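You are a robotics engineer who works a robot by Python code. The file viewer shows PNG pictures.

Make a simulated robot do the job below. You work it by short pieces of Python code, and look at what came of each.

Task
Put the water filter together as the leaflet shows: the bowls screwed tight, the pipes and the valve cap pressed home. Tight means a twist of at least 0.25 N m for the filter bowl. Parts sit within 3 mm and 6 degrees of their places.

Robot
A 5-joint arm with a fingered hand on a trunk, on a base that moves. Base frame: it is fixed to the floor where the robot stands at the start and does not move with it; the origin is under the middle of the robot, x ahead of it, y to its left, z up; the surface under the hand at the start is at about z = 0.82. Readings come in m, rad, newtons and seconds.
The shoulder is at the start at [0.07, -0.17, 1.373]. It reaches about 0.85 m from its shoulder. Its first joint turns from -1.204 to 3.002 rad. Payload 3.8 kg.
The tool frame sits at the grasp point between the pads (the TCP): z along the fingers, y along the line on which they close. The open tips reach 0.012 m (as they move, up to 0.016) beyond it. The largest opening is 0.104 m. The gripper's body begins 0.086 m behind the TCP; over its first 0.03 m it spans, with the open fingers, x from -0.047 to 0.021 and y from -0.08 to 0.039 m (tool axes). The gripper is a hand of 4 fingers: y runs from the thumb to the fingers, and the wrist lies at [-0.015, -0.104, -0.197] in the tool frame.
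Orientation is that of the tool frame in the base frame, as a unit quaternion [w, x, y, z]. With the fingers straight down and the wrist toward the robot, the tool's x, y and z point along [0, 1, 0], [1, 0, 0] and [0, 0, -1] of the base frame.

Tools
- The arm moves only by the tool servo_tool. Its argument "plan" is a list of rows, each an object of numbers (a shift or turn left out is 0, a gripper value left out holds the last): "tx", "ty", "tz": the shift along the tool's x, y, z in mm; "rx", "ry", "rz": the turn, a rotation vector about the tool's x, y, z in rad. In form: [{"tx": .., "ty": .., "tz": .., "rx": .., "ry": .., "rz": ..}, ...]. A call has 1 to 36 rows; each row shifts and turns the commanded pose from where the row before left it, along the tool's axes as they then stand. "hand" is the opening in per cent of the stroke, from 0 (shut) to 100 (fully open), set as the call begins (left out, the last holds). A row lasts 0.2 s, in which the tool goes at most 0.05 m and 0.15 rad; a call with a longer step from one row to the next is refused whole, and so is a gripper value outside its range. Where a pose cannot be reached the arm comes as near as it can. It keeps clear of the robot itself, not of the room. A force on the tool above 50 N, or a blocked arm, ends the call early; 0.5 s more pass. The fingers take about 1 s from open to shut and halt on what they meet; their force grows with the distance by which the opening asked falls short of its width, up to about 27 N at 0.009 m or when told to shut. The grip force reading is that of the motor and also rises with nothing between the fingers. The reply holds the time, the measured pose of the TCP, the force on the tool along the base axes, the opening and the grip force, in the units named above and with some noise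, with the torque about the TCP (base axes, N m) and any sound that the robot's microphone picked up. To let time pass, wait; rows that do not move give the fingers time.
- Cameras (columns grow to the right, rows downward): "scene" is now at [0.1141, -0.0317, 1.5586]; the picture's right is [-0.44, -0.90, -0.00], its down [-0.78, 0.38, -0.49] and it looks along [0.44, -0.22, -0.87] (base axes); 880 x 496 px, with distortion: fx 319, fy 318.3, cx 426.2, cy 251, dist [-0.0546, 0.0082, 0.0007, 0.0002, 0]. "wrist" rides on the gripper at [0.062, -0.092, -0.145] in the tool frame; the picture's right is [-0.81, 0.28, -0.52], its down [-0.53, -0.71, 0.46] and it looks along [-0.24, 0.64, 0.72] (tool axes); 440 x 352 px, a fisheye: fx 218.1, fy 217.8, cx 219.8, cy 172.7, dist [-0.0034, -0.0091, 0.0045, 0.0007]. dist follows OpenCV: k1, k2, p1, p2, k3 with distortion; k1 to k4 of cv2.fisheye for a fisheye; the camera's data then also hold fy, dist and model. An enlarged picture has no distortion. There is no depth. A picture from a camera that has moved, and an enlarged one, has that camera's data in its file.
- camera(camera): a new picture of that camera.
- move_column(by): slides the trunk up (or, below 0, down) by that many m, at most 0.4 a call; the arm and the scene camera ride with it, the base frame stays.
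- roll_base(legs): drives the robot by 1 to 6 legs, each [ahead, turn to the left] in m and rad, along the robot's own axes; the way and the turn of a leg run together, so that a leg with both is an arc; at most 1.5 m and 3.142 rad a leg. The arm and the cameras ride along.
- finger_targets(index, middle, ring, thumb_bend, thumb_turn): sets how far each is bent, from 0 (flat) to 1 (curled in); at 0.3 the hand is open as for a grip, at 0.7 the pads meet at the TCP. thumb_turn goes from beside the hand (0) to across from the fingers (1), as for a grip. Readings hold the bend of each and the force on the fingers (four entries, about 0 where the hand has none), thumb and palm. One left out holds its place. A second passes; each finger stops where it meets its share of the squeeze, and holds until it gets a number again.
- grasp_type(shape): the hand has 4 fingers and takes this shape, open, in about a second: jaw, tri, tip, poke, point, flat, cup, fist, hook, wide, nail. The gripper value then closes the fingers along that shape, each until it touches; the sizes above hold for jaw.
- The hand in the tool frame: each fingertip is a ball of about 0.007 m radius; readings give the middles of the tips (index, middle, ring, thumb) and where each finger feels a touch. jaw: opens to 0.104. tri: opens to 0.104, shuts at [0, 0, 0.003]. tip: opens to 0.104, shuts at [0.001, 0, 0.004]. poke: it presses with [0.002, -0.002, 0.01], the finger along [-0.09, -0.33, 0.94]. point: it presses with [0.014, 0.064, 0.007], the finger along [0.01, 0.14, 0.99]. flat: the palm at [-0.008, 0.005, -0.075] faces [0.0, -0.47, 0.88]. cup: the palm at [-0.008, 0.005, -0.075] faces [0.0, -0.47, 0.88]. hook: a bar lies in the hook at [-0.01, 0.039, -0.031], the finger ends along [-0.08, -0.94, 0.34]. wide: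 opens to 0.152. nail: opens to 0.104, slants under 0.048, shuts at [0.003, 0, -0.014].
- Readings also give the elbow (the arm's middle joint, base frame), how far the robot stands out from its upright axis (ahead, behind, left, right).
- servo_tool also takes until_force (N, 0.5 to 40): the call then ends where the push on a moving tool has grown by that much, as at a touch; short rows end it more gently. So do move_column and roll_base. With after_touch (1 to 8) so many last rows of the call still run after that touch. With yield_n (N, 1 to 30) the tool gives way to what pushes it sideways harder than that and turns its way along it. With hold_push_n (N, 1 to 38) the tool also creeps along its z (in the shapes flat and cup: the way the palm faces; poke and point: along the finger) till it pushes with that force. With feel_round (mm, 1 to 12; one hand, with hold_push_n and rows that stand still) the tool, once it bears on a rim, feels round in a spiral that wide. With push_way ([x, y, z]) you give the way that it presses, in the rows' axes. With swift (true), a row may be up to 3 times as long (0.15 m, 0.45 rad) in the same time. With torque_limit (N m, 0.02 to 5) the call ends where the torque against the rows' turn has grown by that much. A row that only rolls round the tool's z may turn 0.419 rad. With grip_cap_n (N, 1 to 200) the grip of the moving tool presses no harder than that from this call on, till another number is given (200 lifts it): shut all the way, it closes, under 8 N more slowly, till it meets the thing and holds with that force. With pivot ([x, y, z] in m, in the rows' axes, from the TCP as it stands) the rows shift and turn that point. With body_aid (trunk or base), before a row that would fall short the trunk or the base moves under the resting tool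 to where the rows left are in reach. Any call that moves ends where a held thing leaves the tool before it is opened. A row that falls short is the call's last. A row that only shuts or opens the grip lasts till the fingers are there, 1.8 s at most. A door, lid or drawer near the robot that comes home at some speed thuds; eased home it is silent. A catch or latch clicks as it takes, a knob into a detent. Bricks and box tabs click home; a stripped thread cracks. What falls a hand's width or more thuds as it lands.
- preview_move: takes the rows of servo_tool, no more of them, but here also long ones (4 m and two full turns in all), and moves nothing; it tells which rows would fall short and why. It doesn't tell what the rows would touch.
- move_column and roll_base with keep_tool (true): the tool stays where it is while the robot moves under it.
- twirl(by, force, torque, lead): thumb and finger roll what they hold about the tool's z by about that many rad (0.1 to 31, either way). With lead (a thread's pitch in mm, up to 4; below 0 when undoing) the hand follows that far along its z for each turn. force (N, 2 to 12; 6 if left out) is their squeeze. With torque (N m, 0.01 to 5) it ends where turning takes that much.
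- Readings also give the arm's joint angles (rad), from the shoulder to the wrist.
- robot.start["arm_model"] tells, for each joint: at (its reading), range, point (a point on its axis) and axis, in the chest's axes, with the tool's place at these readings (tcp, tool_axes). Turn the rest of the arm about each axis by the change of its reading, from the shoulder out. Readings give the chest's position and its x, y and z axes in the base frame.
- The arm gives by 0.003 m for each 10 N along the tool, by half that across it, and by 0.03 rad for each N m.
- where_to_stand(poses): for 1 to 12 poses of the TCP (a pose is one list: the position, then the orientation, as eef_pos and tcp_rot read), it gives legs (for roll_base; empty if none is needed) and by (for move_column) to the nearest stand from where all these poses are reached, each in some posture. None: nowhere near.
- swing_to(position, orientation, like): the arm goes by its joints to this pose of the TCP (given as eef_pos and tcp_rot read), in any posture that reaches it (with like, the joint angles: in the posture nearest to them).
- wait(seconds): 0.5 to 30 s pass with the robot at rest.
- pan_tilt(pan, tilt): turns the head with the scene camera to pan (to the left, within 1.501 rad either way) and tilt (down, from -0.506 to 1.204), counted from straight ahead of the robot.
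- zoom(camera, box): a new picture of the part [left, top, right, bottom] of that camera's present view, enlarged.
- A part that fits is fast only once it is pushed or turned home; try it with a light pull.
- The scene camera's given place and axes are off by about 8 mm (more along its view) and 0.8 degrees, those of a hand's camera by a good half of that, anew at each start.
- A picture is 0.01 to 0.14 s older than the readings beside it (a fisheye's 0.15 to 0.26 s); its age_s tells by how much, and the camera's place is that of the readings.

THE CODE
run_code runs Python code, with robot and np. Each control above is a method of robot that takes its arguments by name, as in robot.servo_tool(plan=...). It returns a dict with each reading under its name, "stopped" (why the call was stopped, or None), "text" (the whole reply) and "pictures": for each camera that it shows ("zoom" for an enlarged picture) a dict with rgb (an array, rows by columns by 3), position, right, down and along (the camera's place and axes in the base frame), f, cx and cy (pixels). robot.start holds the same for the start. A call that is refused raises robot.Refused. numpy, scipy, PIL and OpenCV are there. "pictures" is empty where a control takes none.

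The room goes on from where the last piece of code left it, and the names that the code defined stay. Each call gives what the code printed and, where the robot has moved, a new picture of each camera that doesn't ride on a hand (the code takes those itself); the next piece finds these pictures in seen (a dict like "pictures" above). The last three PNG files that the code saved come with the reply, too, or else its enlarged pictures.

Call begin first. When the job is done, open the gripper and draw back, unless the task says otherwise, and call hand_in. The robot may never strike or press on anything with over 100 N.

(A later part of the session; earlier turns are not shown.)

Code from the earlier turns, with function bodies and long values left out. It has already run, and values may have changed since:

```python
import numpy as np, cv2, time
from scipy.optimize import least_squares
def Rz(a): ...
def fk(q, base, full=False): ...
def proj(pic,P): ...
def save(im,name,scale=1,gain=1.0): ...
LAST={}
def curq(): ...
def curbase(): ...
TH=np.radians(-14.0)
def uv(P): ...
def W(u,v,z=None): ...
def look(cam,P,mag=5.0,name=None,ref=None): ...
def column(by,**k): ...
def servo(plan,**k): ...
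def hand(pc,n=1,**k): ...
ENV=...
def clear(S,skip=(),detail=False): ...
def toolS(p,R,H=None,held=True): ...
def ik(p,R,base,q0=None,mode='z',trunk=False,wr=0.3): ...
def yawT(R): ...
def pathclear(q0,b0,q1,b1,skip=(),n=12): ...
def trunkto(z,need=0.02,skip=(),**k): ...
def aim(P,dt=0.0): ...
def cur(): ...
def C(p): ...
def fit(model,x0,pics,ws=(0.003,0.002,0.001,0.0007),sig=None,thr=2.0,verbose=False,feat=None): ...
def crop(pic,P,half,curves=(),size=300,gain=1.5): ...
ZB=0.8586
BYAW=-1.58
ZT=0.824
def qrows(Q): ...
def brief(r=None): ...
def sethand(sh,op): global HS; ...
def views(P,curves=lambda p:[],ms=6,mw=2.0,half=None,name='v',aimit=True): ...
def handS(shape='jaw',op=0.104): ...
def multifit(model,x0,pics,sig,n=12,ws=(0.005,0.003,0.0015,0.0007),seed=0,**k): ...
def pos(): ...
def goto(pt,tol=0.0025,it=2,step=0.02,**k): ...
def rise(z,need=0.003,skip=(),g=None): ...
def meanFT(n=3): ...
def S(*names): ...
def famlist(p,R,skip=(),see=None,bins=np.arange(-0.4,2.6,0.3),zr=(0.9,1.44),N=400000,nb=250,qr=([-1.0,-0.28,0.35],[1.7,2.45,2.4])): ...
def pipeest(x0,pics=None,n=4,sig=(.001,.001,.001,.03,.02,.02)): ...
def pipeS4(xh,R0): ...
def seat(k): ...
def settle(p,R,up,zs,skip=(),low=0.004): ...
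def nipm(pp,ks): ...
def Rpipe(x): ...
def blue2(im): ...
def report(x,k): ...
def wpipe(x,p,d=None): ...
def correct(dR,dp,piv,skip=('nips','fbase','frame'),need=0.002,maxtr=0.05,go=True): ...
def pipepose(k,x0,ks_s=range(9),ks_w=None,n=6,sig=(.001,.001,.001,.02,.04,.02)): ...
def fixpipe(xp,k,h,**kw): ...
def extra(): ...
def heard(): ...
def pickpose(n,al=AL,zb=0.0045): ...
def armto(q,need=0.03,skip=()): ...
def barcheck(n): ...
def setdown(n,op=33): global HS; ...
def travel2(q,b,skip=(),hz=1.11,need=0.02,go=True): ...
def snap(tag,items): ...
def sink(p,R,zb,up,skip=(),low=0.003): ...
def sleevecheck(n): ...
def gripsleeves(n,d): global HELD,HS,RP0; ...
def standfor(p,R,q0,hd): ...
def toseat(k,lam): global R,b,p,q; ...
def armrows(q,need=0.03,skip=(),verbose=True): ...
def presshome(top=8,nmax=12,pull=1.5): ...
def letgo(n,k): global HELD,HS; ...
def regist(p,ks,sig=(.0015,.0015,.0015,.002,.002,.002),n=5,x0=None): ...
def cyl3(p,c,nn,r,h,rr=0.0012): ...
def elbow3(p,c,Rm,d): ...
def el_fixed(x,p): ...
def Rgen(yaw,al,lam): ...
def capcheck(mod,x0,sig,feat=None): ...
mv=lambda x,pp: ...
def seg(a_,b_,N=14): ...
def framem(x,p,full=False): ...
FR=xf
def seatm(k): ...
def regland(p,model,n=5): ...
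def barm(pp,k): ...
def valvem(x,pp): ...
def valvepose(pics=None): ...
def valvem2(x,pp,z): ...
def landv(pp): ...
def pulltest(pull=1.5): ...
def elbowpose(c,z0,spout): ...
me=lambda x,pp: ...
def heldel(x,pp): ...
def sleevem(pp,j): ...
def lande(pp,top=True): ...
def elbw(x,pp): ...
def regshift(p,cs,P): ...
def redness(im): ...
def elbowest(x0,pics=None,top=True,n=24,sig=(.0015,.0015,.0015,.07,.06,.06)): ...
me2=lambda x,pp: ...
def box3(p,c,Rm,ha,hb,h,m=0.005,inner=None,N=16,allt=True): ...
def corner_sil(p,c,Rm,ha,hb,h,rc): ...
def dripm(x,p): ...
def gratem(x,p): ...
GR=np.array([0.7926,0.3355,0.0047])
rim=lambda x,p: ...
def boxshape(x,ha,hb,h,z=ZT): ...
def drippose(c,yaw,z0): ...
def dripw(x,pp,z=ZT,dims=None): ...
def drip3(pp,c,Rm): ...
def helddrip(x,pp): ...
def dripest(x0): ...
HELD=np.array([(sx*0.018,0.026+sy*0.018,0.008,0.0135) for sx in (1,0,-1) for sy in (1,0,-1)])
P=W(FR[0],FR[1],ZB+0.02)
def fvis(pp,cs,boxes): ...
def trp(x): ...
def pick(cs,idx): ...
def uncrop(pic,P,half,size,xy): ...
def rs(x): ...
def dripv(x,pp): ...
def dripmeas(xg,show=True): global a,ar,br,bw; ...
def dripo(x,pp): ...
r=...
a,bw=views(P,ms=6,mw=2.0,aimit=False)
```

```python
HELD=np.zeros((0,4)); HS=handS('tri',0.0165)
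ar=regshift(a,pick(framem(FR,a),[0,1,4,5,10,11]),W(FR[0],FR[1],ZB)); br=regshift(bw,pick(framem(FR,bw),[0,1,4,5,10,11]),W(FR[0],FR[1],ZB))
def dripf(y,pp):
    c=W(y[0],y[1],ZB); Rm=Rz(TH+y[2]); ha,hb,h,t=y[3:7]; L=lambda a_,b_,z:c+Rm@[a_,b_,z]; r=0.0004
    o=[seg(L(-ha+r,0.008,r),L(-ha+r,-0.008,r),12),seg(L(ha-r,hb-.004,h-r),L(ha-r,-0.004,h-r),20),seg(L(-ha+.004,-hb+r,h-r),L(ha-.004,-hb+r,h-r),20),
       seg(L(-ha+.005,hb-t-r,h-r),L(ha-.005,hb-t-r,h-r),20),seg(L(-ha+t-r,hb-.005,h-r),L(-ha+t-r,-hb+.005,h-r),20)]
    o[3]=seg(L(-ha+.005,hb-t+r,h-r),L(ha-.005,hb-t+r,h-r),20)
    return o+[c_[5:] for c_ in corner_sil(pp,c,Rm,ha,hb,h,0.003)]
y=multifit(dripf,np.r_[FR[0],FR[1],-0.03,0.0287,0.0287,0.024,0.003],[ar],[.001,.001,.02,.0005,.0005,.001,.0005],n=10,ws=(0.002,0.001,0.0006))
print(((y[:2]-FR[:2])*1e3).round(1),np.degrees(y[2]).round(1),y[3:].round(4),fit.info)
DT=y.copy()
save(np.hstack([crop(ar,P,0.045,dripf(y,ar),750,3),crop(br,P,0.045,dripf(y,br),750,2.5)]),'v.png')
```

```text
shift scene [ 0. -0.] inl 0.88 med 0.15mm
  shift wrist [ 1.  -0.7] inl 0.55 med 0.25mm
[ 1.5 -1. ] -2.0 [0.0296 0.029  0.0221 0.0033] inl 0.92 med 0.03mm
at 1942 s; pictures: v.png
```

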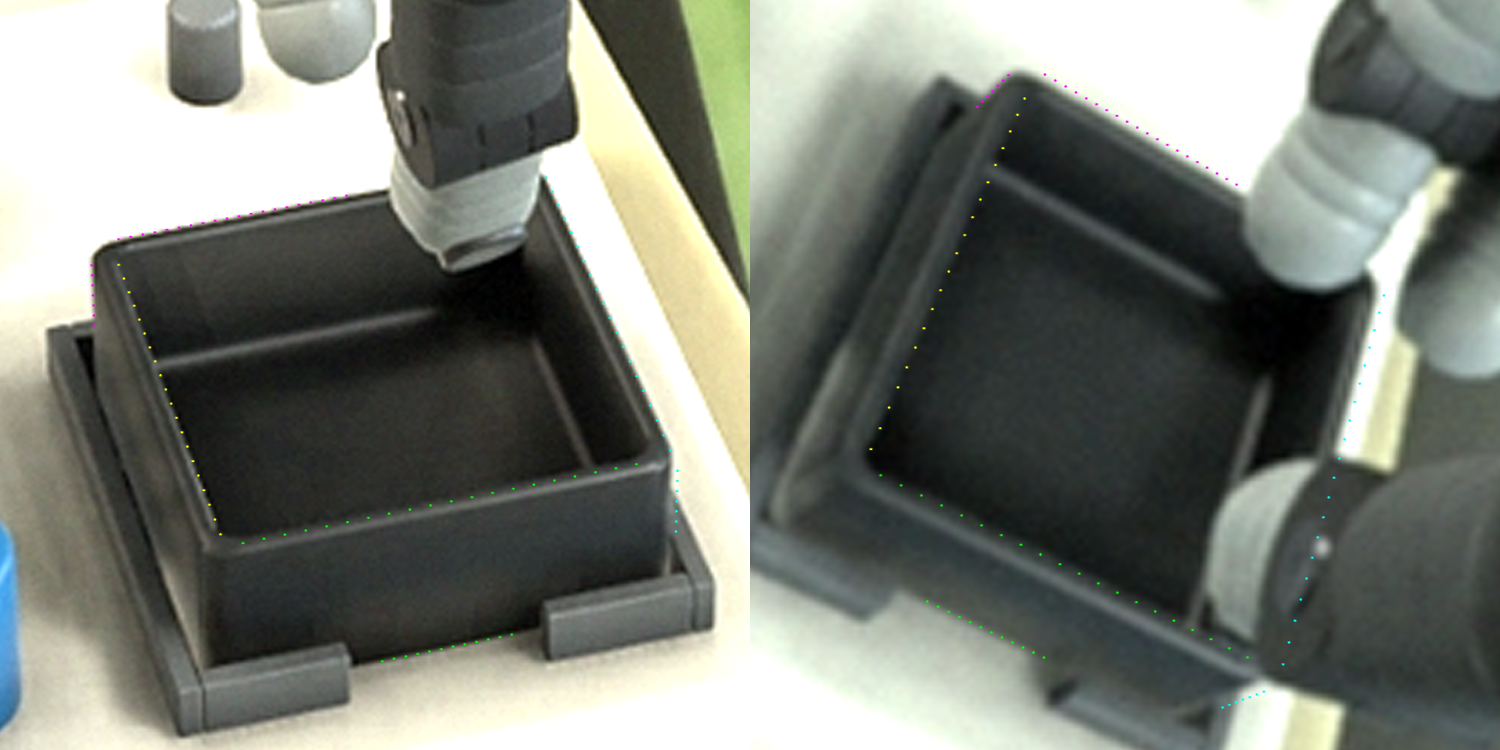

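```python
ENV['drip']=boxshape(np.r_[FR[0],FR[1],np.radians(BYAW)],0.029,0.029,0.024,ZB)
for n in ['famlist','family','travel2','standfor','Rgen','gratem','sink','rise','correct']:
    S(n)
print(GR,ENV['grate'],ENV['spout'],ENV['trayrim'])
```

```text
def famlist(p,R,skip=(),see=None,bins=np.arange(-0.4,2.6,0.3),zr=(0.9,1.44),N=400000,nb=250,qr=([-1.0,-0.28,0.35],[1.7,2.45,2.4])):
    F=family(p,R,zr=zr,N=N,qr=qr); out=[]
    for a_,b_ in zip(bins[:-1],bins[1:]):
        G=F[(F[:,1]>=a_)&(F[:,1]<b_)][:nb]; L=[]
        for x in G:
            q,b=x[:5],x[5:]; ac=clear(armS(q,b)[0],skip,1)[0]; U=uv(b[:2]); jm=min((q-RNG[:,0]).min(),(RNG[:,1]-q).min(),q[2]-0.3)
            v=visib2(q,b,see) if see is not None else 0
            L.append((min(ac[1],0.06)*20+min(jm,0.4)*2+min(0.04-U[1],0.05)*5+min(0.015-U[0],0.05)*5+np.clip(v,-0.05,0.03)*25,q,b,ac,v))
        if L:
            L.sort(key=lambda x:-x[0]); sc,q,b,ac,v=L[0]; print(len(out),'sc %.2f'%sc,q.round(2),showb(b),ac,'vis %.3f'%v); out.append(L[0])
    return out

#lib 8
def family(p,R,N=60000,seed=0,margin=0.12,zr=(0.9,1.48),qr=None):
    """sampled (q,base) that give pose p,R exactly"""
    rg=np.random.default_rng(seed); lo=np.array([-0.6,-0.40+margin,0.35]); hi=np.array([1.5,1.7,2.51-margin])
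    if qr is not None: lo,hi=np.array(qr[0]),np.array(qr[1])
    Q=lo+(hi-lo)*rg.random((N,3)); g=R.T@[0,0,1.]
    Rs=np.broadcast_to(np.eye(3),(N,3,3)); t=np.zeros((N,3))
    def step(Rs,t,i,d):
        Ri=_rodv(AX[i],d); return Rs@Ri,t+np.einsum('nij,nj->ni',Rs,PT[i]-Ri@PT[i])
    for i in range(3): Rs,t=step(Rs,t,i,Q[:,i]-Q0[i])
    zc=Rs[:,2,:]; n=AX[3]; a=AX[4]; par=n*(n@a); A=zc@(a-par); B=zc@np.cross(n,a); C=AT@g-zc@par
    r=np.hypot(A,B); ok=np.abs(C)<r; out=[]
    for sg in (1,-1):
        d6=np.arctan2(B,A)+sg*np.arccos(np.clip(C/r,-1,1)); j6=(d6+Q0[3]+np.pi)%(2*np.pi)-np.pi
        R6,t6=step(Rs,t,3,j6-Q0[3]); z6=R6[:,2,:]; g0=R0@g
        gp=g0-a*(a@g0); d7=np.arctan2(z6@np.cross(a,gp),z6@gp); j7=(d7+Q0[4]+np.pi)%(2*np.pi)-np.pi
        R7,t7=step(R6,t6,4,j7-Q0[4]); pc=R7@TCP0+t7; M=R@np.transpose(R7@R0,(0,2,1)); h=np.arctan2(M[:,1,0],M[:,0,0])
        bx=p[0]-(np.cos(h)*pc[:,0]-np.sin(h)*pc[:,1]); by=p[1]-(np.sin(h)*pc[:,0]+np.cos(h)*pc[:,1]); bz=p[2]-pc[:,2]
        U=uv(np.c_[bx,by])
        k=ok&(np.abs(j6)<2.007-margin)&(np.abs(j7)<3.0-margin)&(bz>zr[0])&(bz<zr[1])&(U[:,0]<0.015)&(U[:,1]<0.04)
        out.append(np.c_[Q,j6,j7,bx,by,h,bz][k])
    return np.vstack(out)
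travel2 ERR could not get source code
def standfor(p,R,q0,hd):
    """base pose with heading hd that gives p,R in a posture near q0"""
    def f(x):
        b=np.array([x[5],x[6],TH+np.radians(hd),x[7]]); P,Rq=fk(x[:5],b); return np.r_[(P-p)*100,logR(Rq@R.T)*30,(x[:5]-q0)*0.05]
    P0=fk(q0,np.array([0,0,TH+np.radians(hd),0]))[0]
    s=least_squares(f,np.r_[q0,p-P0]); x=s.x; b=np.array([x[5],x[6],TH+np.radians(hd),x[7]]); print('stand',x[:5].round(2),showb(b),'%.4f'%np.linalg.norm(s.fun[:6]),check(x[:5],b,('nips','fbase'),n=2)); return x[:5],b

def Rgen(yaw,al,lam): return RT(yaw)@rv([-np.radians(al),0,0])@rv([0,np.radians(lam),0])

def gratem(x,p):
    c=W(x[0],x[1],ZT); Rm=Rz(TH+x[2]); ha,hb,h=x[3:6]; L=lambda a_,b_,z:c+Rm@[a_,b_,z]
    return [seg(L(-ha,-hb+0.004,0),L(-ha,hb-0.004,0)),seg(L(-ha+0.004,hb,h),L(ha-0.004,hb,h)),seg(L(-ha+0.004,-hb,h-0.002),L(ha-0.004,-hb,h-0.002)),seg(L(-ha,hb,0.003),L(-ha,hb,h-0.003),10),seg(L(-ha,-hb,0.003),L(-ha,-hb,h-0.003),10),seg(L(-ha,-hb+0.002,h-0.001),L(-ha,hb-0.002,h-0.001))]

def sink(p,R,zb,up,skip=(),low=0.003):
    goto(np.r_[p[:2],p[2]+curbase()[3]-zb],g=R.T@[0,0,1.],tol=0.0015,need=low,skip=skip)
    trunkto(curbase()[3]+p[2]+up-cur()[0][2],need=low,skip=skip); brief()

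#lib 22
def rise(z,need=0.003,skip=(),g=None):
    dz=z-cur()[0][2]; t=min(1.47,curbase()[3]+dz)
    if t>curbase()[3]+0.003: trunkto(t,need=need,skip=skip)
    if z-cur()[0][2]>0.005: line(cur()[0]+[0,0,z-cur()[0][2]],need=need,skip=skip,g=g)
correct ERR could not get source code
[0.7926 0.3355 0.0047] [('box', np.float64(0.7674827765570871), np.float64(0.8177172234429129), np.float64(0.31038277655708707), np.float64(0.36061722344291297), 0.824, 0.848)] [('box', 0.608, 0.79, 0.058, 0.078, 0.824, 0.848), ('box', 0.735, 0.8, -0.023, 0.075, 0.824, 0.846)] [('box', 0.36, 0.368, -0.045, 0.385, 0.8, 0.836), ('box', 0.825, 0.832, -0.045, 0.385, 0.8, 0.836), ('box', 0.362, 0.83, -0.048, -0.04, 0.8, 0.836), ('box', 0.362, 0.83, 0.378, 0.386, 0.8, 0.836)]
at 1942 s; pictures: none, as the robot has not moved
```

```python
aim(W(0.75,0.1,0.84))
g1=C(look('scene',W(GR[0],GR[1],0.836),6,'g1')); s1=C(look('scene',W(0.71,0.04,0.836),4,'s1'))
save(np.hstack([crop(g1,W(GR[0],GR[1],0.836),0.06,(),600,2.2),crop(s1,W(0.71,0.04,0.836),0.12,(),600,2.2)]),'v.png')
import os; print([f for f in sorted(os.listdir('.')) if 'lea' in f or 'spout' in f or 'grate' in f or 'L' in f][:60])
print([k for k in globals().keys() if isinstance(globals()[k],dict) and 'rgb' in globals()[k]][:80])
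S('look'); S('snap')
```

```text
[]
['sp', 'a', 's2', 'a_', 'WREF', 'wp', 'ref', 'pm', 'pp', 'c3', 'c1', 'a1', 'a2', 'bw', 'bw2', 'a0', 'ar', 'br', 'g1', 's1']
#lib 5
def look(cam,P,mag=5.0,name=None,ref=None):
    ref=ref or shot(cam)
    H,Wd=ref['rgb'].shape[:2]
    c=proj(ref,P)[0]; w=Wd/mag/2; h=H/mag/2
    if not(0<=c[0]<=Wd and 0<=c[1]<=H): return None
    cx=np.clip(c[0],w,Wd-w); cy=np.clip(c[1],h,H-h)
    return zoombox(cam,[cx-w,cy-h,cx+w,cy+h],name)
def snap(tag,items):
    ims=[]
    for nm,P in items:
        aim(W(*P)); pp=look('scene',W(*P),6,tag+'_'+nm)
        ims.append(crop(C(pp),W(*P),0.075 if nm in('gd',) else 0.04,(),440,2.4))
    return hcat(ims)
at 1944 s; pictures: scene, v.png
```

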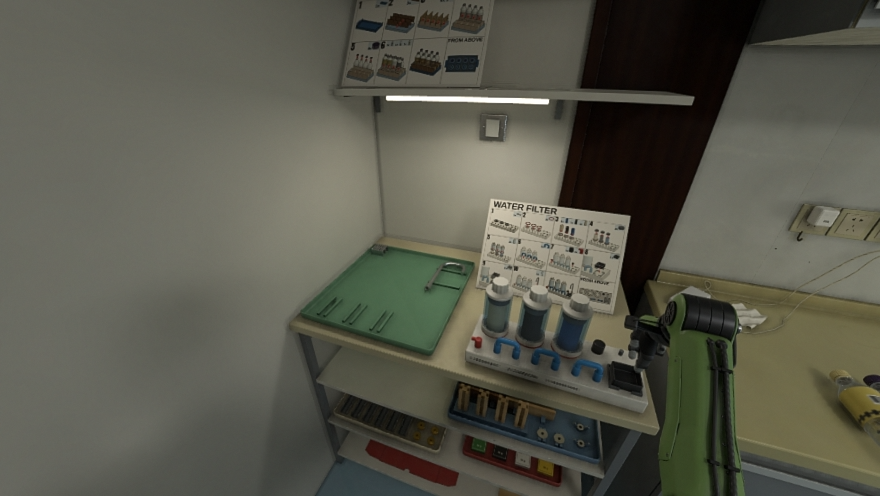

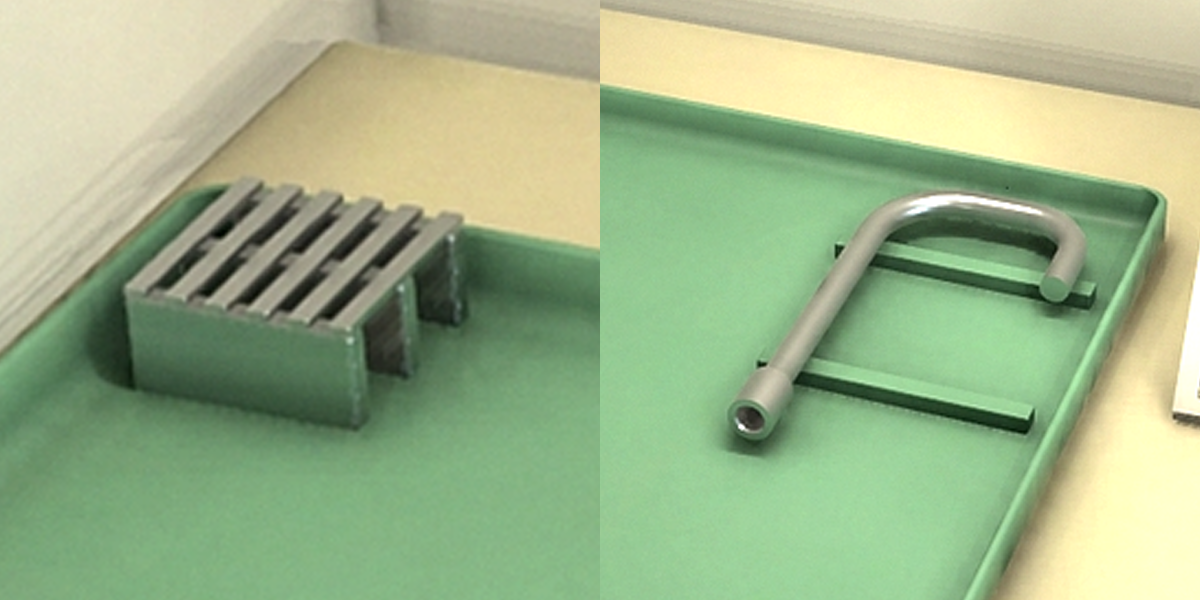

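```python
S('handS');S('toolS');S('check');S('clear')
HS=handS('tip',0.062)
for lam in (10,13,16,20):
  for al in (0,10):
    R=Rgen(0.3,al,lam); p=W(GR[0],GR[1],ZT+0.021)-R@[0,0,0.0035]
    print(lam,al,clear(toolS(p,R),('grate',),3))
```

```text
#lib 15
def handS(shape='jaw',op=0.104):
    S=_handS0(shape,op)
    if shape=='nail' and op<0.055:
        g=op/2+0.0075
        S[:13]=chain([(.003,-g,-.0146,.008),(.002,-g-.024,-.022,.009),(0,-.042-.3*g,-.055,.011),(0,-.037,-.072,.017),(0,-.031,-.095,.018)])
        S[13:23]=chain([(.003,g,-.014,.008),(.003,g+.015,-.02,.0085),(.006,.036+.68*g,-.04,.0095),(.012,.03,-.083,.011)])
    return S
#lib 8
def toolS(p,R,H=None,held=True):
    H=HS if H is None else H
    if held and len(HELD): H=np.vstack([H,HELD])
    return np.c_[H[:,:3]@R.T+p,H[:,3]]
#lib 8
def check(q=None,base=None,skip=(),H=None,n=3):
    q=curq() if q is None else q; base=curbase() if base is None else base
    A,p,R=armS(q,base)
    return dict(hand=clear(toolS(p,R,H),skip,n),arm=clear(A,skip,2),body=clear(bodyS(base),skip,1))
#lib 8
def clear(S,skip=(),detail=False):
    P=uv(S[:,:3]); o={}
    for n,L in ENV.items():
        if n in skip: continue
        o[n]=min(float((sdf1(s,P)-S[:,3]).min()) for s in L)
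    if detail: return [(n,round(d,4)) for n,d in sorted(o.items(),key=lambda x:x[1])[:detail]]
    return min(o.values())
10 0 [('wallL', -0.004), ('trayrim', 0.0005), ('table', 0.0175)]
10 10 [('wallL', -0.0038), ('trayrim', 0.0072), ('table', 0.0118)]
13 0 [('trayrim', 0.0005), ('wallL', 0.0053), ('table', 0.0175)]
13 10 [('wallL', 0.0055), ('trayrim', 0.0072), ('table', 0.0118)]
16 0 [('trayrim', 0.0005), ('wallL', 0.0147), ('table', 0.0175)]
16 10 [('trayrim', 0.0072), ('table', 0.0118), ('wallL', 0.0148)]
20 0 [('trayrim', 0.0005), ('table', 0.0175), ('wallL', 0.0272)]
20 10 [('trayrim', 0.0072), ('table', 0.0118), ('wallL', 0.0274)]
at 1944 s; pictures: none, as the robot has not moved
```

```python
RG=Rgen(0.3,3,17); pG=W(GR[0],GR[1],ZT+0.019)-RG@[0,0,0.0035]
see=[W(GR[0]-0.025,GR[1]+s*0.02,ZT+0.01) for s in (1,-1)]+[W(GR[0],GR[1]-0.025,ZT+0.02)]
FL=famlist(pG,RG,skip=('grate',),see=see)
```

```text
0 sc 2.00 [ 1.52  0.43  0.36 -1.14  0.38] u 0.015 v -0.097 hd 60.0 z 0.952 ('trayrim', 0.0519) vis 0.024
1 sc 1.84 [ 1.54  0.57  0.35 -1.15  0.37] u 0.013 v -0.119 hd 67.7 z 0.943 ('trayrim', 0.0463) vis 0.022
2 sc 1.27 [ 1.59  0.91  0.36 -1.19  0.33] u 0.013 v -0.156 hd 85.7 z 0.919 ('trayrim', 0.0294) vis 0.012
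3 sc 1.44 [-0.99  1.25  0.68  0.15  2.62] u 0.011 v 0.034 hd 105.3 z 1.281 ('wallL', 0.0942) vis -0.005
4 sc 0.88 [ 1.7   1.41  0.36 -1.21  0.17] u 0.004 v -0.138 hd 107.5 z 0.913 ('trayrim', 0.0307) vis -0.006
at 1944 s; pictures: none, as the robot has not moved
```

```python
for yaw,al,lam in ((0.3,8,17),(6,8,17),(-6,8,18),(0.3,8,25)):
    RG=Rgen(yaw,al,lam); pG=W(GR[0],GR[1],ZT+0.0165)-RG@[0,0,0.0035]
    print(yaw,al,lam,clear(toolS(pG,RG),('grate',),3))
    FL=famlist(pG,RG,skip=('grate',),see=see)
```

```text
0.3 8 17 [('trayrim', 0.0014), ('table', 0.0086), ('wallL', 0.0179)]
0 sc 2.44 [ 1.27  0.18  0.64 -1.08  0.36] u 0.013 v -0.037 hd 44.4 z 1.019 ('rails', 0.06) vis 0.012
1 sc 2.41 [ 1.26  0.22  0.63 -1.07  0.38] u 0.014 v -0.054 hd 47.8 z 1.024 ('rails', 0.0645) vis 0.011
2 sc 2.16 [ 1.34  0.5   0.51 -1.05  0.44] u 0.013 v -0.136 hd 65.9 z 0.995 ('trayrim', 0.0632) vis 0.011
3 sc 1.68 [ 1.44  0.83  0.37 -1.02  0.41] u 0.013 v -0.190 hd 84.0 z 0.963 ('trayrim', 0.0548) vis 0.008
4 sc 2.11 [-0.98  1.4   0.88 -0.06  2.59] u 0.001 v 0.030 hd 97.3 z 1.257 ('wallL', 0.096) vis 0.018
5 sc 2.11 [-1.    1.43  0.9  -0.06  2.62] u -0.003 v 0.031 hd 96.1 z 1.249 ('wallL', 0.096) vis 0.019
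6 8 17 [('trayrim', 0.0014), ('table', 0.0086), ('wallL', 0.0311)]
0 sc 1.31 [-0.69  1.09  0.41  0.25  2.26] u 0.013 v 0.019 hd 108.6 z 1.305 ('wallL', 0.1064) vis -0.009
1 sc 2.48 [-0.89  1.38  0.8   0.08  2.44] u -0.008 v 0.035 hd 95.6 z 1.245 ('wallL', 0.1064) vis 0.024
2 sc 2.62 [-0.99  1.53  0.7   0.2   2.6 ] u -0.037 v 0.020 hd 94.2 z 1.187 ('wallL', 0.1064) vis 0.030
-6 8 18 [('trayrim', 0.0014), ('wallL', 0.0067), ('table', 0.0086)]
0 sc 2.39 [ 1.11  0.2   0.69 -0.97  0.42] u -0.009 v 0.027 hd 41.2 z 1.097 ('rails', 0.0816) vis 0.009
1 sc 2.49 [ 1.11  0.25  0.72 -1.01  0.46] u -0.008 v 0.005 hd 45.2 z 1.085 ('rails', 0.0728) vis 0.008
2 sc 2.36 [ 1.32  0.51  0.51 -1.03  0.47] u -0.027 v -0.067 hd 61.1 z 1.005 ('trayrim', 0.065) vis 0.011
3 sc 1.93 [ 1.38  0.81  0.43 -1.03  0.49] u -0.019 v -0.138 hd 79.4 z 0.975 ('trayrim', 0.0593) vis 0.003
4 sc 1.56 [-0.99  1.26  0.85 -0.15  2.66] u 0.014 v 0.032 hd 103.7 z 1.291 ('wallL', 0.0861) vis -0.001
5 sc 0.85 [ 1.67  1.44  0.36 -1.11  0.17] u -0.051 v -0.073 hd 103.7 z 0.904 ('trayrim', 0.0269) vis -0.012
6 sc 0.61 [ 1.69  1.71  0.36 -1.08  0.15] u -0.024 v -0.100 hd 118.3 z 0.921 ('trayrim', 0.0365) vis -0.027
0.3 8 25 [('trayrim', 0.0014), ('table', 0.0086), ('wallL', 0.0431)]
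0 sc 1.72 [-0.53  1.07  0.48  0.16  2.2 ] u 0.015 v 0.018 hd 103.3 z 1.320 ('wallL', 0.1169) vis 0.002
1 sc 2.85 [-0.82  1.36  0.64  0.18  2.54] u -0.035 v 0.023 hd 97.4 z 1.213 ('wallL', 0.117) vis 0.026
2 sc 2.89 [-0.9   1.45  0.65  0.18  2.66] u -0.037 v -0.003 hd 97.5 z 1.188 ('wallL', 0.117) vis 0.029
3 sc 2.69 [-0.99  1.71  0.83  0.12  2.79] u -0.044 v 0.007 hd 86.7 z 1.144 ('wallL', 0.117) vis 0.033
at 1944 s; pictures: none, as the robot has not moved
```

```python
RG=Rgen(0.3,8,17); pG=W(GR[0],GR[1],ZT+0.0165)-RG@[0,0,0.0035]
rise(1.08); sethand('tip',0.066); brief()
qG,bG=standfor(pG,RG,np.array([1.27,0.18,0.64,-1.08,0.36]),44.4)
travel2(qG,bG,hz=1.08,need=0.012,go=False)
```

```text
stop: None | uvz [ 0.3832 -0.4759  1.0809] zT [-0.011 -0.001 -1.   ] yaw -4.6 F [0.03, 0.09, 0.13] T [-0.02, -0.02, -0.01] op 0.0665 g 0.1 ff [0.0, 0.1, 0.1, 0.1, 0.0] q [ 0.88  0.01  1.24 -1.48  0.01] u -0.314 v -0.267 hd -3.7 z 1.355
stand [ 1.29  0.19  0.66 -1.06  0.35] u 0.002 v -0.039 hd 44.4 z 0.986 0.0000 {'hand': [('trayrim', 0.0017), ('grate', 0.0071)], 'arm': [('trayrim', 0.0333), ('rails', 0.0384)], 'body': [('table', 0.0361)]}
travel TAD 0.018
at 1948 s; pictures: scene
```

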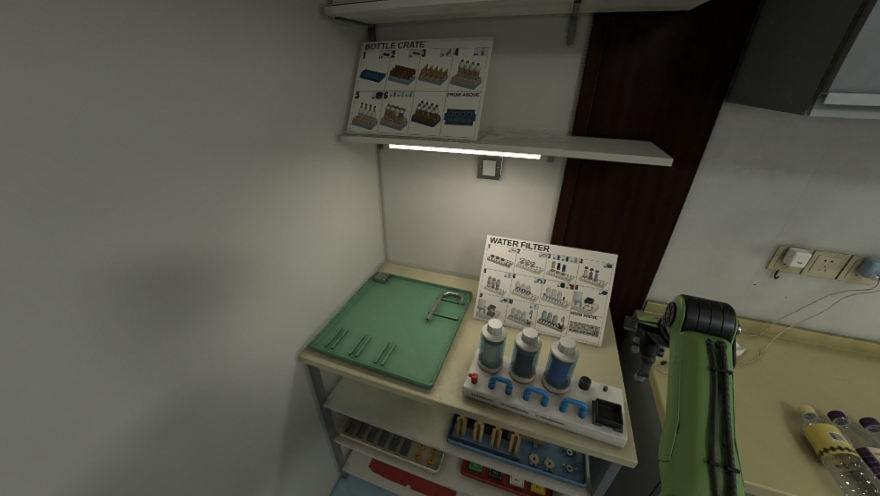

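```python
FL=famlist(pG,RG,skip=('grate',),see=see,bins=np.array([-0.1,0.2]))
sc,qG,bG=FL[0][:3]
qh,e=ik(pG+W(-0.04,-0.08,0),RG,bG,qG); print(qh.round(2),e)
travel2(qh,bG,hz=1.08,need=0.02); brief()
```

```text
0 sc 2.44 [ 1.27  0.18  0.64 -1.08  0.36] u 0.013 v -0.037 hd 44.4 z 1.019 ('rails', 0.06) vis 0.012
[ 0.9   0.27  1.38 -1.4   0.5 ] 1.2186436246240223e-15
travel TAD 0.035
[ 1.03  0.17  1.08 -1.32  0.41] [ 0.9   0.27  1.38 -1.4   0.5 ] trunk 1.257 None ['out of reach, approached as far as the arm can: row 8 (row 8']
[ 0.99  0.22  1.18 -1.34  0.47] [ 0.9   0.27  1.38 -1.4   0.5 ] trunk 1.257 None ['out of reach, approached as far as the arm can: row 4 (row 4']
stop: None | uvz [0.7582 0.2493 1.0795] zT [ 0.18   0.269 -0.946] yaw 11.2 F [0.1, 0.7, -0.7] T [-0.03, 0.01, 0.01] op 0.0666 g 0.0 ff [0.1, 0.0, 0.0, 0.0, 0.0] q [ 0.9   0.27  1.37 -1.39  0.5 ] u 0.018 v -0.039 hd 44.5 z 1.258
at 1962 s; pictures: scene
```

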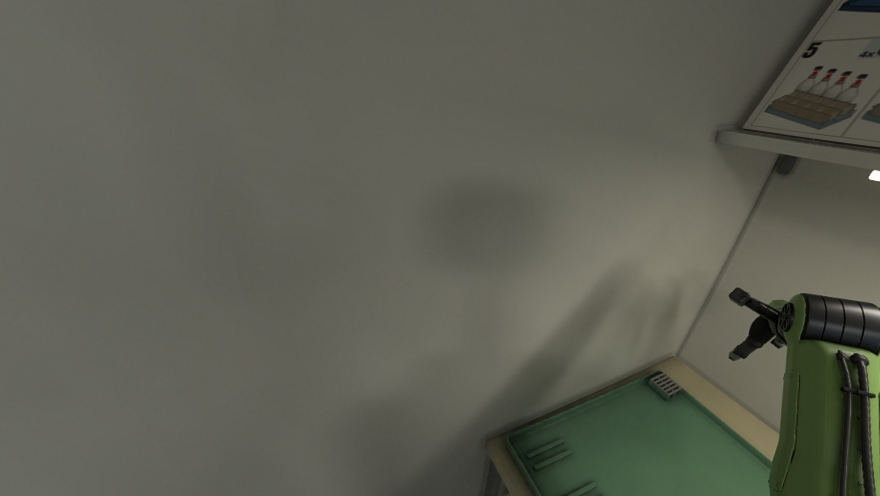

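```python
trunkto(bG[3]+0.07,need=0.015); brief()
PG=W(GR[0],GR[1],ZT+0.012)
a,bw=views(PG,ms=6,mw=2.5)
gx=multifit(gratem,np.r_[GR,0.025,0.025,0.024],[a],[.003,.003,.03,.0005,.0005,.0005],n=10)
print(gx.round(4),fit.info)
save(np.hstack([crop(a,PG,0.06,gratem(gx,a),700,2.2),crop(bw,PG,0.06,gratem(gx,bw),700,2.)]),'v.png')
```

```text
stop: None | uvz [0.7594 0.2504 0.9109] zT [ 0.18   0.269 -0.946] yaw 11.2 F [0.4, 0.1, -0.3] T [-0.06, 0.01, 0.03] op 0.0666 g 0.0 ff [0.0, 0.1, 0.0, 0.0, 0.0] q [ 0.9   0.27  1.37 -1.39  0.5 ] u 0.017 v -0.038 hd 44.4 z 1.089
[0.7902 0.3342 0.006  0.025  0.0247 0.0261] inl 0.74 med 0.11mm
at 1966 s; pictures: scene, v.png
```

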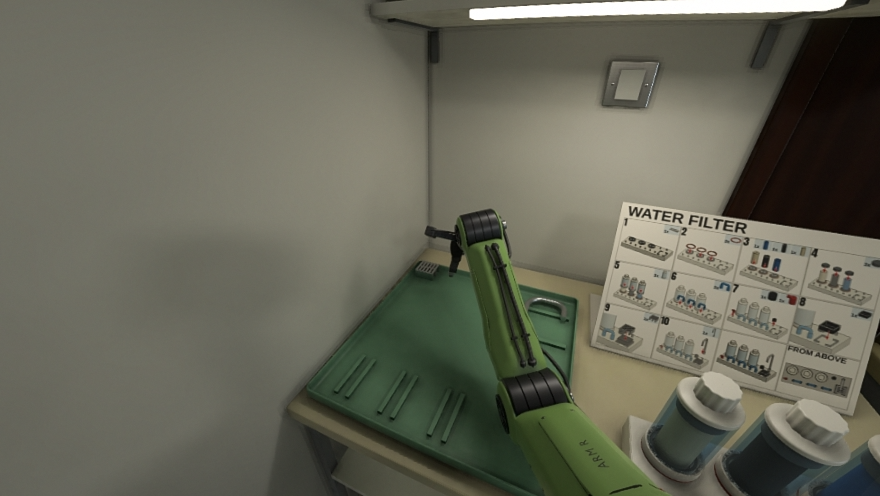

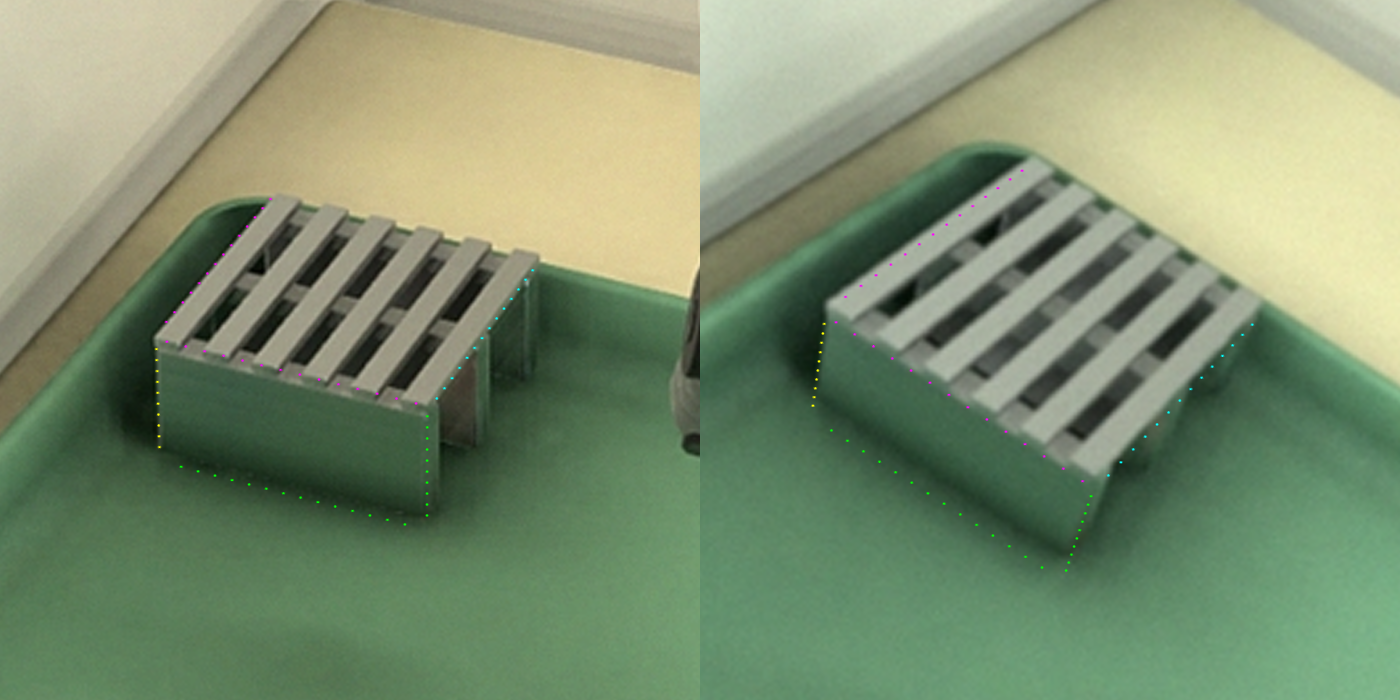

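```python
oa={(-1,1,1):(160,338),(-1,1,0):(160,448),(-1,-1,1):(430,405),(-1,-1,0):(428,513),(1,-1,1):(538,256),(1,1,1):(274,195),(1,-1,0):(535,372)}
ob={(-1,1,1):(127,301),(-1,1,0):(116,398),(-1,-1,1):(400,470),(-1,-1,0):(372,556),(1,-1,1):(560,298),(1,1,1):(335,154)}
def gpts(x,k): return W(x[0],x[1],ZT)+Rz(TH+x[2])@[k[0]*x[3],k[1]*x[4],k[2]*x[5]]
for nm,pic,o in (('head',a,oa),('wrist',bw,ob)):
    sc=pic['f']/np.linalg.norm(PG-pic['position'])
    s_=least_squares(lambda x:np.concatenate([(proj(pic,gpts(x,k))[0]-uncrop(pic,PG,0.06,700,xy))/sc*1e3 for k,xy in o.items()]),np.r_[GR,0.025,0.025,0.024])
    print(nm,s_.x.round(4),np.abs(s_.fun).max().round(2))
z1=robot.zoom(camera='scene',box=[590,295,730,375])['pictures']['zoom']; z2=robot.zoom(camera='scene',box=[715,330,855,410])['pictures']['zoom']
save(np.vstack([z1['rgb'],z2['rgb']]),'v.png',1.3,1.4)
```

```text
head [0.7925 0.3355 0.009  0.0238 0.0248 0.023 ] 0.61
wrist [0.7938 0.3365 0.0186 0.0247 0.025  0.0234] 0.62
at 1966 s; pictures: v.png
```

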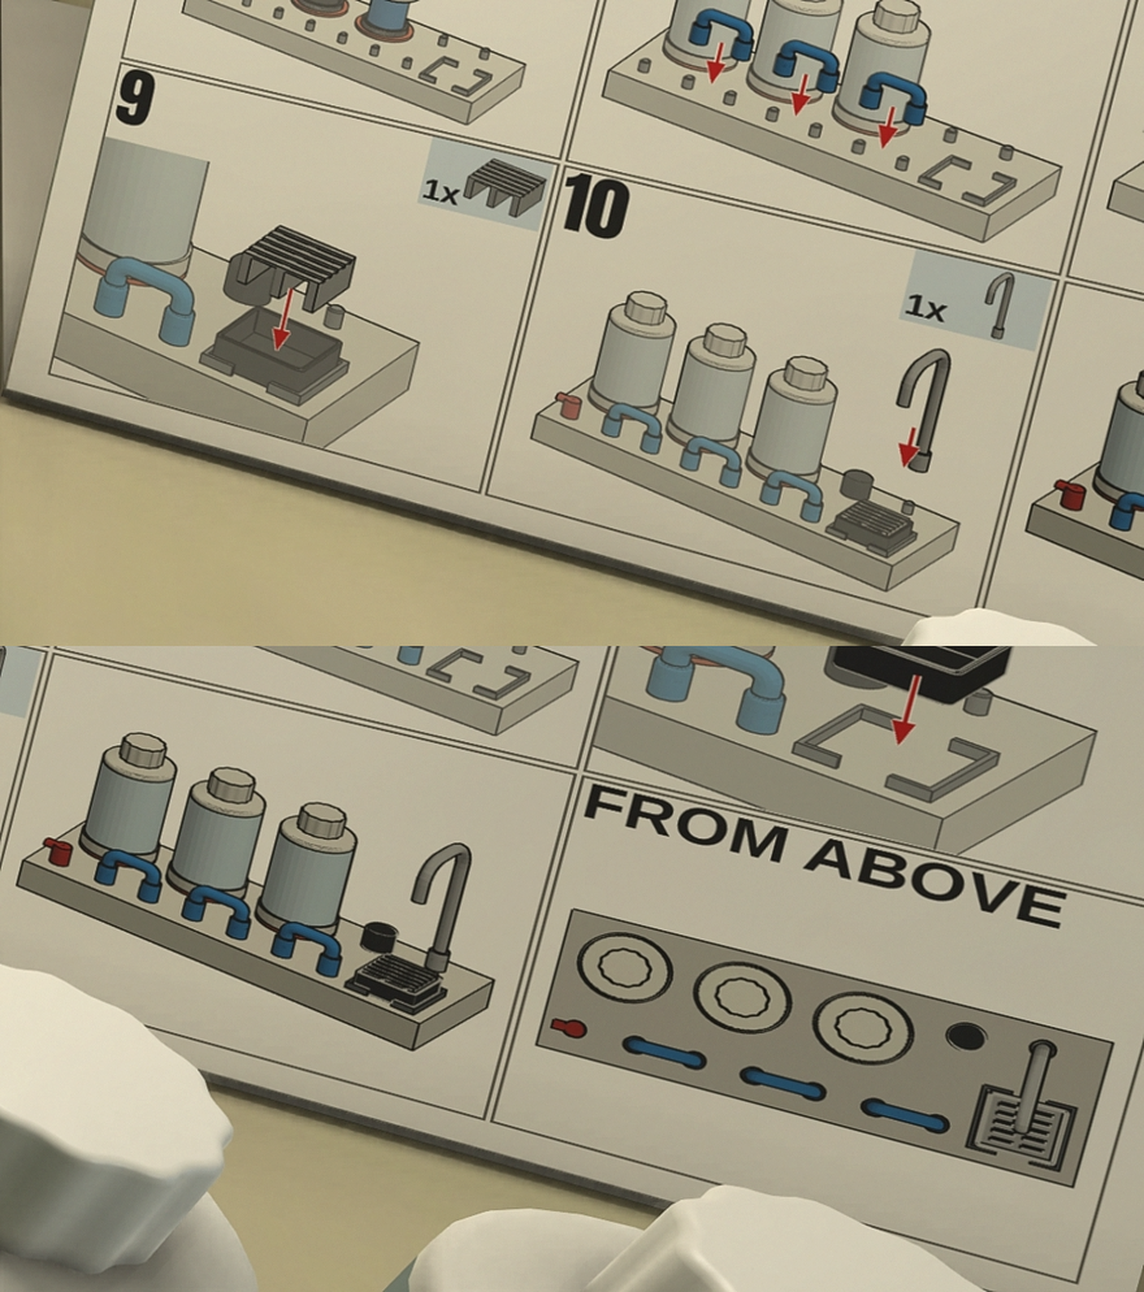

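```python
GR=np.array([0.7930,0.3358,0.012]); gG=RG.T@[0,0,1.]
pG=W(GR[0],GR[1],ZT+0.016)-RG@[0,0,0.0035]
dz=curbase()[3]-bG[3]
goto(pG+[0,0,dz],g=gG,need=0.008,tol=0.002); brief()
column(pG[2]+0.022-cur()[0][2],until_force=3); brief()
a,bw=views(PG,ms=6,mw=2.0,aimit=False)
gx=np.r_[GR,0.0248,0.0248,0.0233]
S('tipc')
save(np.hstack([crop(a,PG,0.06,gratem(gx,a),700,2.2),crop(bw,PG,0.06,gratem(gx,bw),700,2.)]),'v.png')
print(LAST.keys())
```

```text
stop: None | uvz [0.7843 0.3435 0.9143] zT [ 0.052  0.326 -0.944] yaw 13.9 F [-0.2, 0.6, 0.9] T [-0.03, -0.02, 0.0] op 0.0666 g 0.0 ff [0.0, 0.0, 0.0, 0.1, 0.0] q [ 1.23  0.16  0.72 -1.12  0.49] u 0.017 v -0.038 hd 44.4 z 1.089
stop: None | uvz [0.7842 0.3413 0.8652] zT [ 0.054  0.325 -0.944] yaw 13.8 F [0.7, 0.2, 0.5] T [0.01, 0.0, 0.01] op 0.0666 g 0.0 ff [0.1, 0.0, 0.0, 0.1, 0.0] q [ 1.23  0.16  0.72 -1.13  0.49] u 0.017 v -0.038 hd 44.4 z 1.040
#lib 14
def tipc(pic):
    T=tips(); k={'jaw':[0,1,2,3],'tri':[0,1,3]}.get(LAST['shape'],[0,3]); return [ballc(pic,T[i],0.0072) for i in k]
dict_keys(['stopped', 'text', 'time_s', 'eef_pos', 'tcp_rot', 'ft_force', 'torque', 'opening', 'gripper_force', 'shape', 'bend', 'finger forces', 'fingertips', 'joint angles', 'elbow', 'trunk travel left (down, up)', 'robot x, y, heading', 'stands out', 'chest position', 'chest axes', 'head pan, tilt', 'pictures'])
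at 1972 s; pictures: scene, v.png
```

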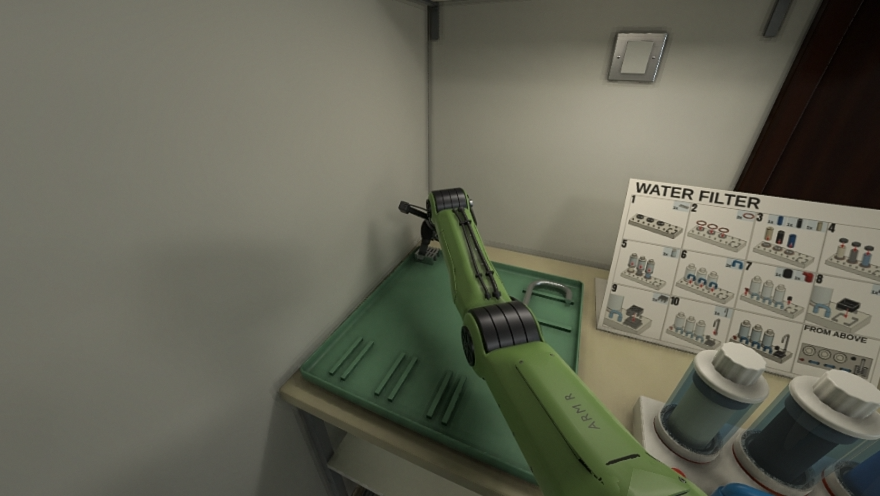

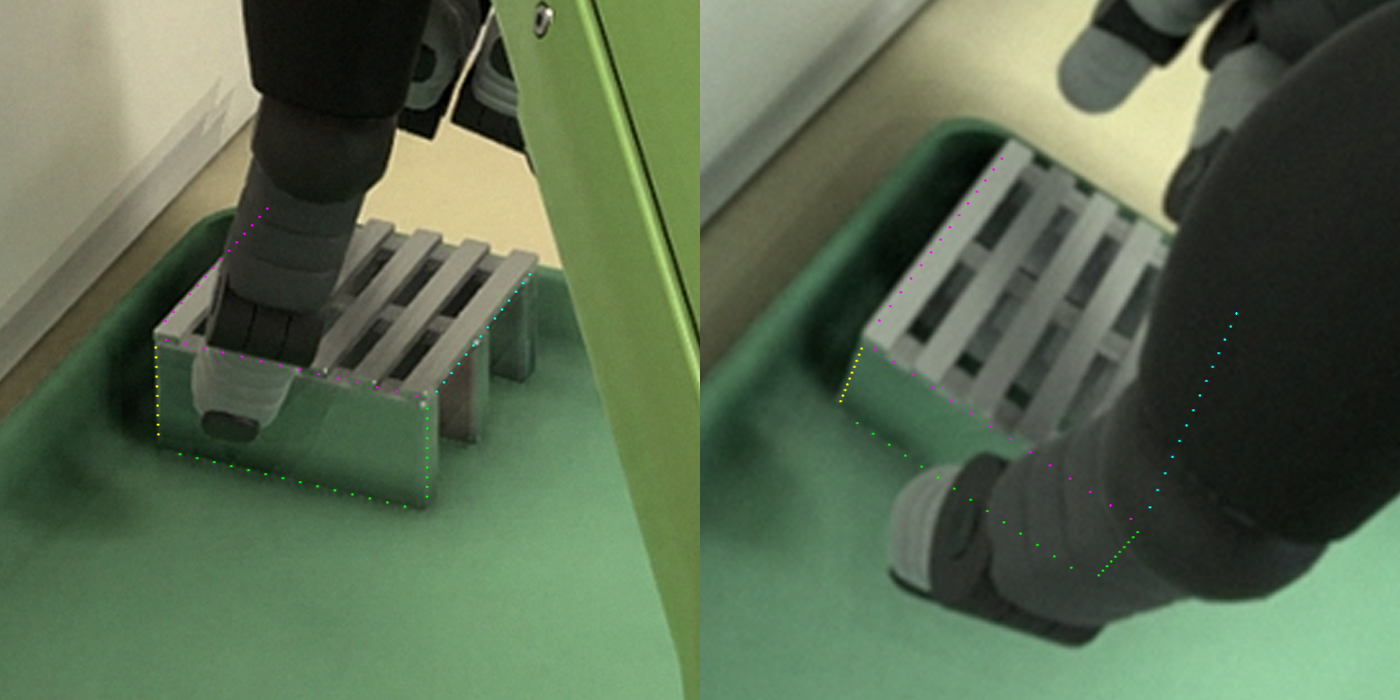

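```python
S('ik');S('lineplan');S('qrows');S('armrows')
b=curbase()
for dz in (-0.03,-0.015,0,0.015,0.03):
    bb=b.copy(); bb[3]=bG[3]+dz
    q,e=ik(pG,RG,bb,qG); pp_,R_=fk(q,bb); print(dz,q.round(3),'%.4f'%e,'yaw',round(yawT(R_),1))
print(uv(fk(curq(),b)[0]),uv(cur()[0]))
```

```text
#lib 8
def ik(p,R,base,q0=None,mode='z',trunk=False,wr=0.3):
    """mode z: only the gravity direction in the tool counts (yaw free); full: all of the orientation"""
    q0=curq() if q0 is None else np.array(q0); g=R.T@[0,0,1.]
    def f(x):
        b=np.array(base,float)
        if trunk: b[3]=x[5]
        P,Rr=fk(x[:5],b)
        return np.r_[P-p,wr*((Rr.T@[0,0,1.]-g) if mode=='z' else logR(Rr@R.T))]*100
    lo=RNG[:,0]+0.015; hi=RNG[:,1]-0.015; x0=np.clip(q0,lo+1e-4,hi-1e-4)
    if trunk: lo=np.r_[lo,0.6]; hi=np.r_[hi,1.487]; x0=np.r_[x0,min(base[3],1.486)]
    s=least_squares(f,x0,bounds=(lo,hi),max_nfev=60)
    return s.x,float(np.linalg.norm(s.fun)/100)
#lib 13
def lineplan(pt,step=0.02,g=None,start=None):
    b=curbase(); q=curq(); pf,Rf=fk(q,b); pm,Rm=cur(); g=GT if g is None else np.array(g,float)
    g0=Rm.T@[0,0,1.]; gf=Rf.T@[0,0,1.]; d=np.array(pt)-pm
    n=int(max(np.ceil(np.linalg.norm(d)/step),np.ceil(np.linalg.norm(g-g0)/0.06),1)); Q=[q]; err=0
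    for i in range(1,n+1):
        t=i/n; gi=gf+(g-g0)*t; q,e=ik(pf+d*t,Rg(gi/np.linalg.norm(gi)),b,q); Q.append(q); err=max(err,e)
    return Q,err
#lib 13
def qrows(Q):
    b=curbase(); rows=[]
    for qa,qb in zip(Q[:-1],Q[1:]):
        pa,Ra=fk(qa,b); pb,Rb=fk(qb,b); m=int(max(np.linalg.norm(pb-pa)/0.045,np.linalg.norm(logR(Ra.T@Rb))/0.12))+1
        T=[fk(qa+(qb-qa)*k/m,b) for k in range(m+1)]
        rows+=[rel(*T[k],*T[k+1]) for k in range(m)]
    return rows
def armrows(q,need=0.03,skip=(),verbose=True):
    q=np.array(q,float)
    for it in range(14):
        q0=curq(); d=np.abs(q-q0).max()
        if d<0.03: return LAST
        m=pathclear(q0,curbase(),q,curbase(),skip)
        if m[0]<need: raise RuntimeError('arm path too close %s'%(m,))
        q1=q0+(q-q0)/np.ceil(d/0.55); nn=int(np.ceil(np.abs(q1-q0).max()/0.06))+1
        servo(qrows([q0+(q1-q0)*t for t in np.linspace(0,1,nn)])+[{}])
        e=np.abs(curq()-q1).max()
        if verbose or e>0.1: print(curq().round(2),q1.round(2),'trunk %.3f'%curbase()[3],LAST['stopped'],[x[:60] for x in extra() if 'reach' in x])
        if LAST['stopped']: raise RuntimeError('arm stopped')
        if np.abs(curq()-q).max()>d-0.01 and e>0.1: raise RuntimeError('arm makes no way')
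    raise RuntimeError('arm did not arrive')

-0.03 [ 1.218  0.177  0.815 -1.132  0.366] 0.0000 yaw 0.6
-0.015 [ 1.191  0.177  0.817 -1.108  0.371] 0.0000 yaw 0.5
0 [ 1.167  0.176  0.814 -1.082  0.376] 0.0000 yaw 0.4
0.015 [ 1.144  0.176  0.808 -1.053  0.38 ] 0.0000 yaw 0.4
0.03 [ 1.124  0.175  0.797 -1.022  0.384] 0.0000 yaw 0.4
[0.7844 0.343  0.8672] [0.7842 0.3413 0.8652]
at 1972 s; pictures: none, as the robot has not moved
```

```python
for i in range(3):
    goto(pG+[0,0,0.025],g=gG,need=0.003,tol=0.0015); brief(); print(extra())
    if np.linalg.norm(cur()[0]-pG-[0,0,0.025])<0.002 and abs(yawT(cur()[1]))<2.5: break
print(uv(pG))
```

```text
stop: None | uvz [0.7954 0.3344 0.8681] zT [ 0.064  0.316 -0.947] yaw 13.4 F [0.0, -0.5, 0.3] T [-0.05, -0.02, 0.01] op 0.0666 g 0.0 ff [0.1, 0.0, 0.1, 0.0, 0.0] q [ 1.25  0.18  0.67 -1.1   0.48] u 0.017 v -0.038 hd 44.4 z 1.040
[]
stop: None | uvz [0.7918 0.3339 0.8676] zT [ 0.061  0.317 -0.947] yaw 13.5 F [0.7, -1.0, -0.5] T [-0.02, -0.02, -0.02] op 0.0666 g 0.1 ff [0.0, 0.1, 0.0, 0.1, 0.0] q [ 1.24  0.18  0.7  -1.11  0.48] u 0.018 v -0.038 hd 44.4 z 1.040
[]
stop: None | uvz [0.7941 0.3346 0.8673] zT [ 0.057  0.313 -0.948] yaw 13.5 F [-1.1, 1.4, -0.4] T [0.04, -0.02, 0.0] op 0.0666 g 0.1 ff [0.0, 0.1, 0.0, 0.0, 0.0] q [ 1.26  0.18  0.67 -1.11  0.48] u 0.018 v -0.038 hd 44.4 z 1.040
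[]
[0.7925 0.3348 0.8433]
at 1976 s; pictures: scene
```

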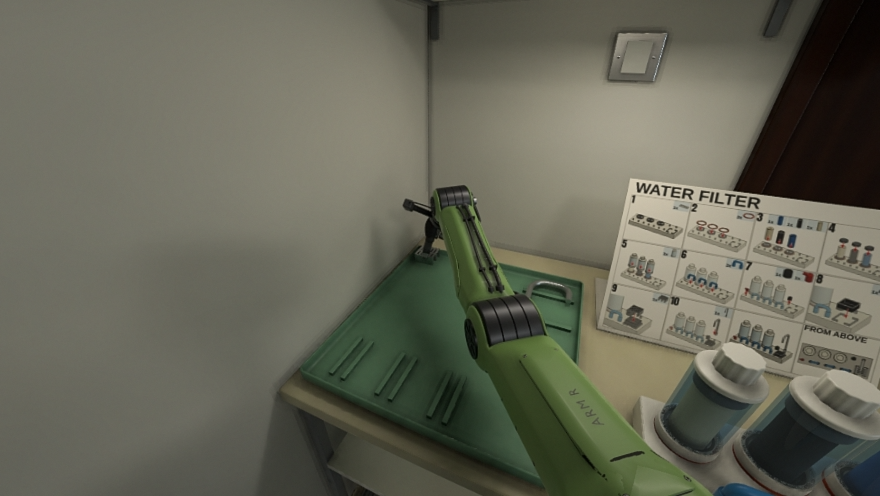

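```python
column(0.015)
bb=curbase(); zup=cur()[0][2]-pG[2]
q,e=ik(pG+[0,0,zup],RG,bb,qG); print(q.round(3),e,yawT(fk(q,bb)[1]))
print(pathclear(curq(),bb,q,bb,()))
servo(qrows([curq()+(q-curq())*t for t in np.linspace(0,1,6)])+[{}]); brief()
goto(pG+[0,0,zup],g=gG,need=0.003,tol=0.0015); brief()
```

```text
[ 1.164  0.177  0.833 -1.098  0.377] 1.6422765583542513e-16 0.3840306157549445
(0.0121, ('hand', 'wallL', 0.0))
stop: None | uvz [0.7918 0.3329 0.8783] zT [ 0.156  0.303 -0.94 ] yaw 17.9 F [0.4, -0.7, -0.7] T [0.0, 0.02, 0.01] op 0.0666 g 0.0 ff [0.0, 0.1, 0.0, 0.0, 0.1] q [ 1.15  0.18  0.85 -1.08  0.39] u 0.018 v -0.037 hd 44.4 z 1.053
stop: None | uvz [0.7921 0.3334 0.8797] zT [ 0.057  0.315 -0.947] yaw 13.3 F [0.1, 0.7, -0.5] T [-0.01, 0.02, -0.03] op 0.0666 g 0.0 ff [0.0, 0.0, 0.0, 0.0, 0.0] q [ 1.24  0.18  0.7  -1.12  0.48] u 0.019 v -0.037 hd 44.4 z 1.053
at 1980 s; pictures: scene
```

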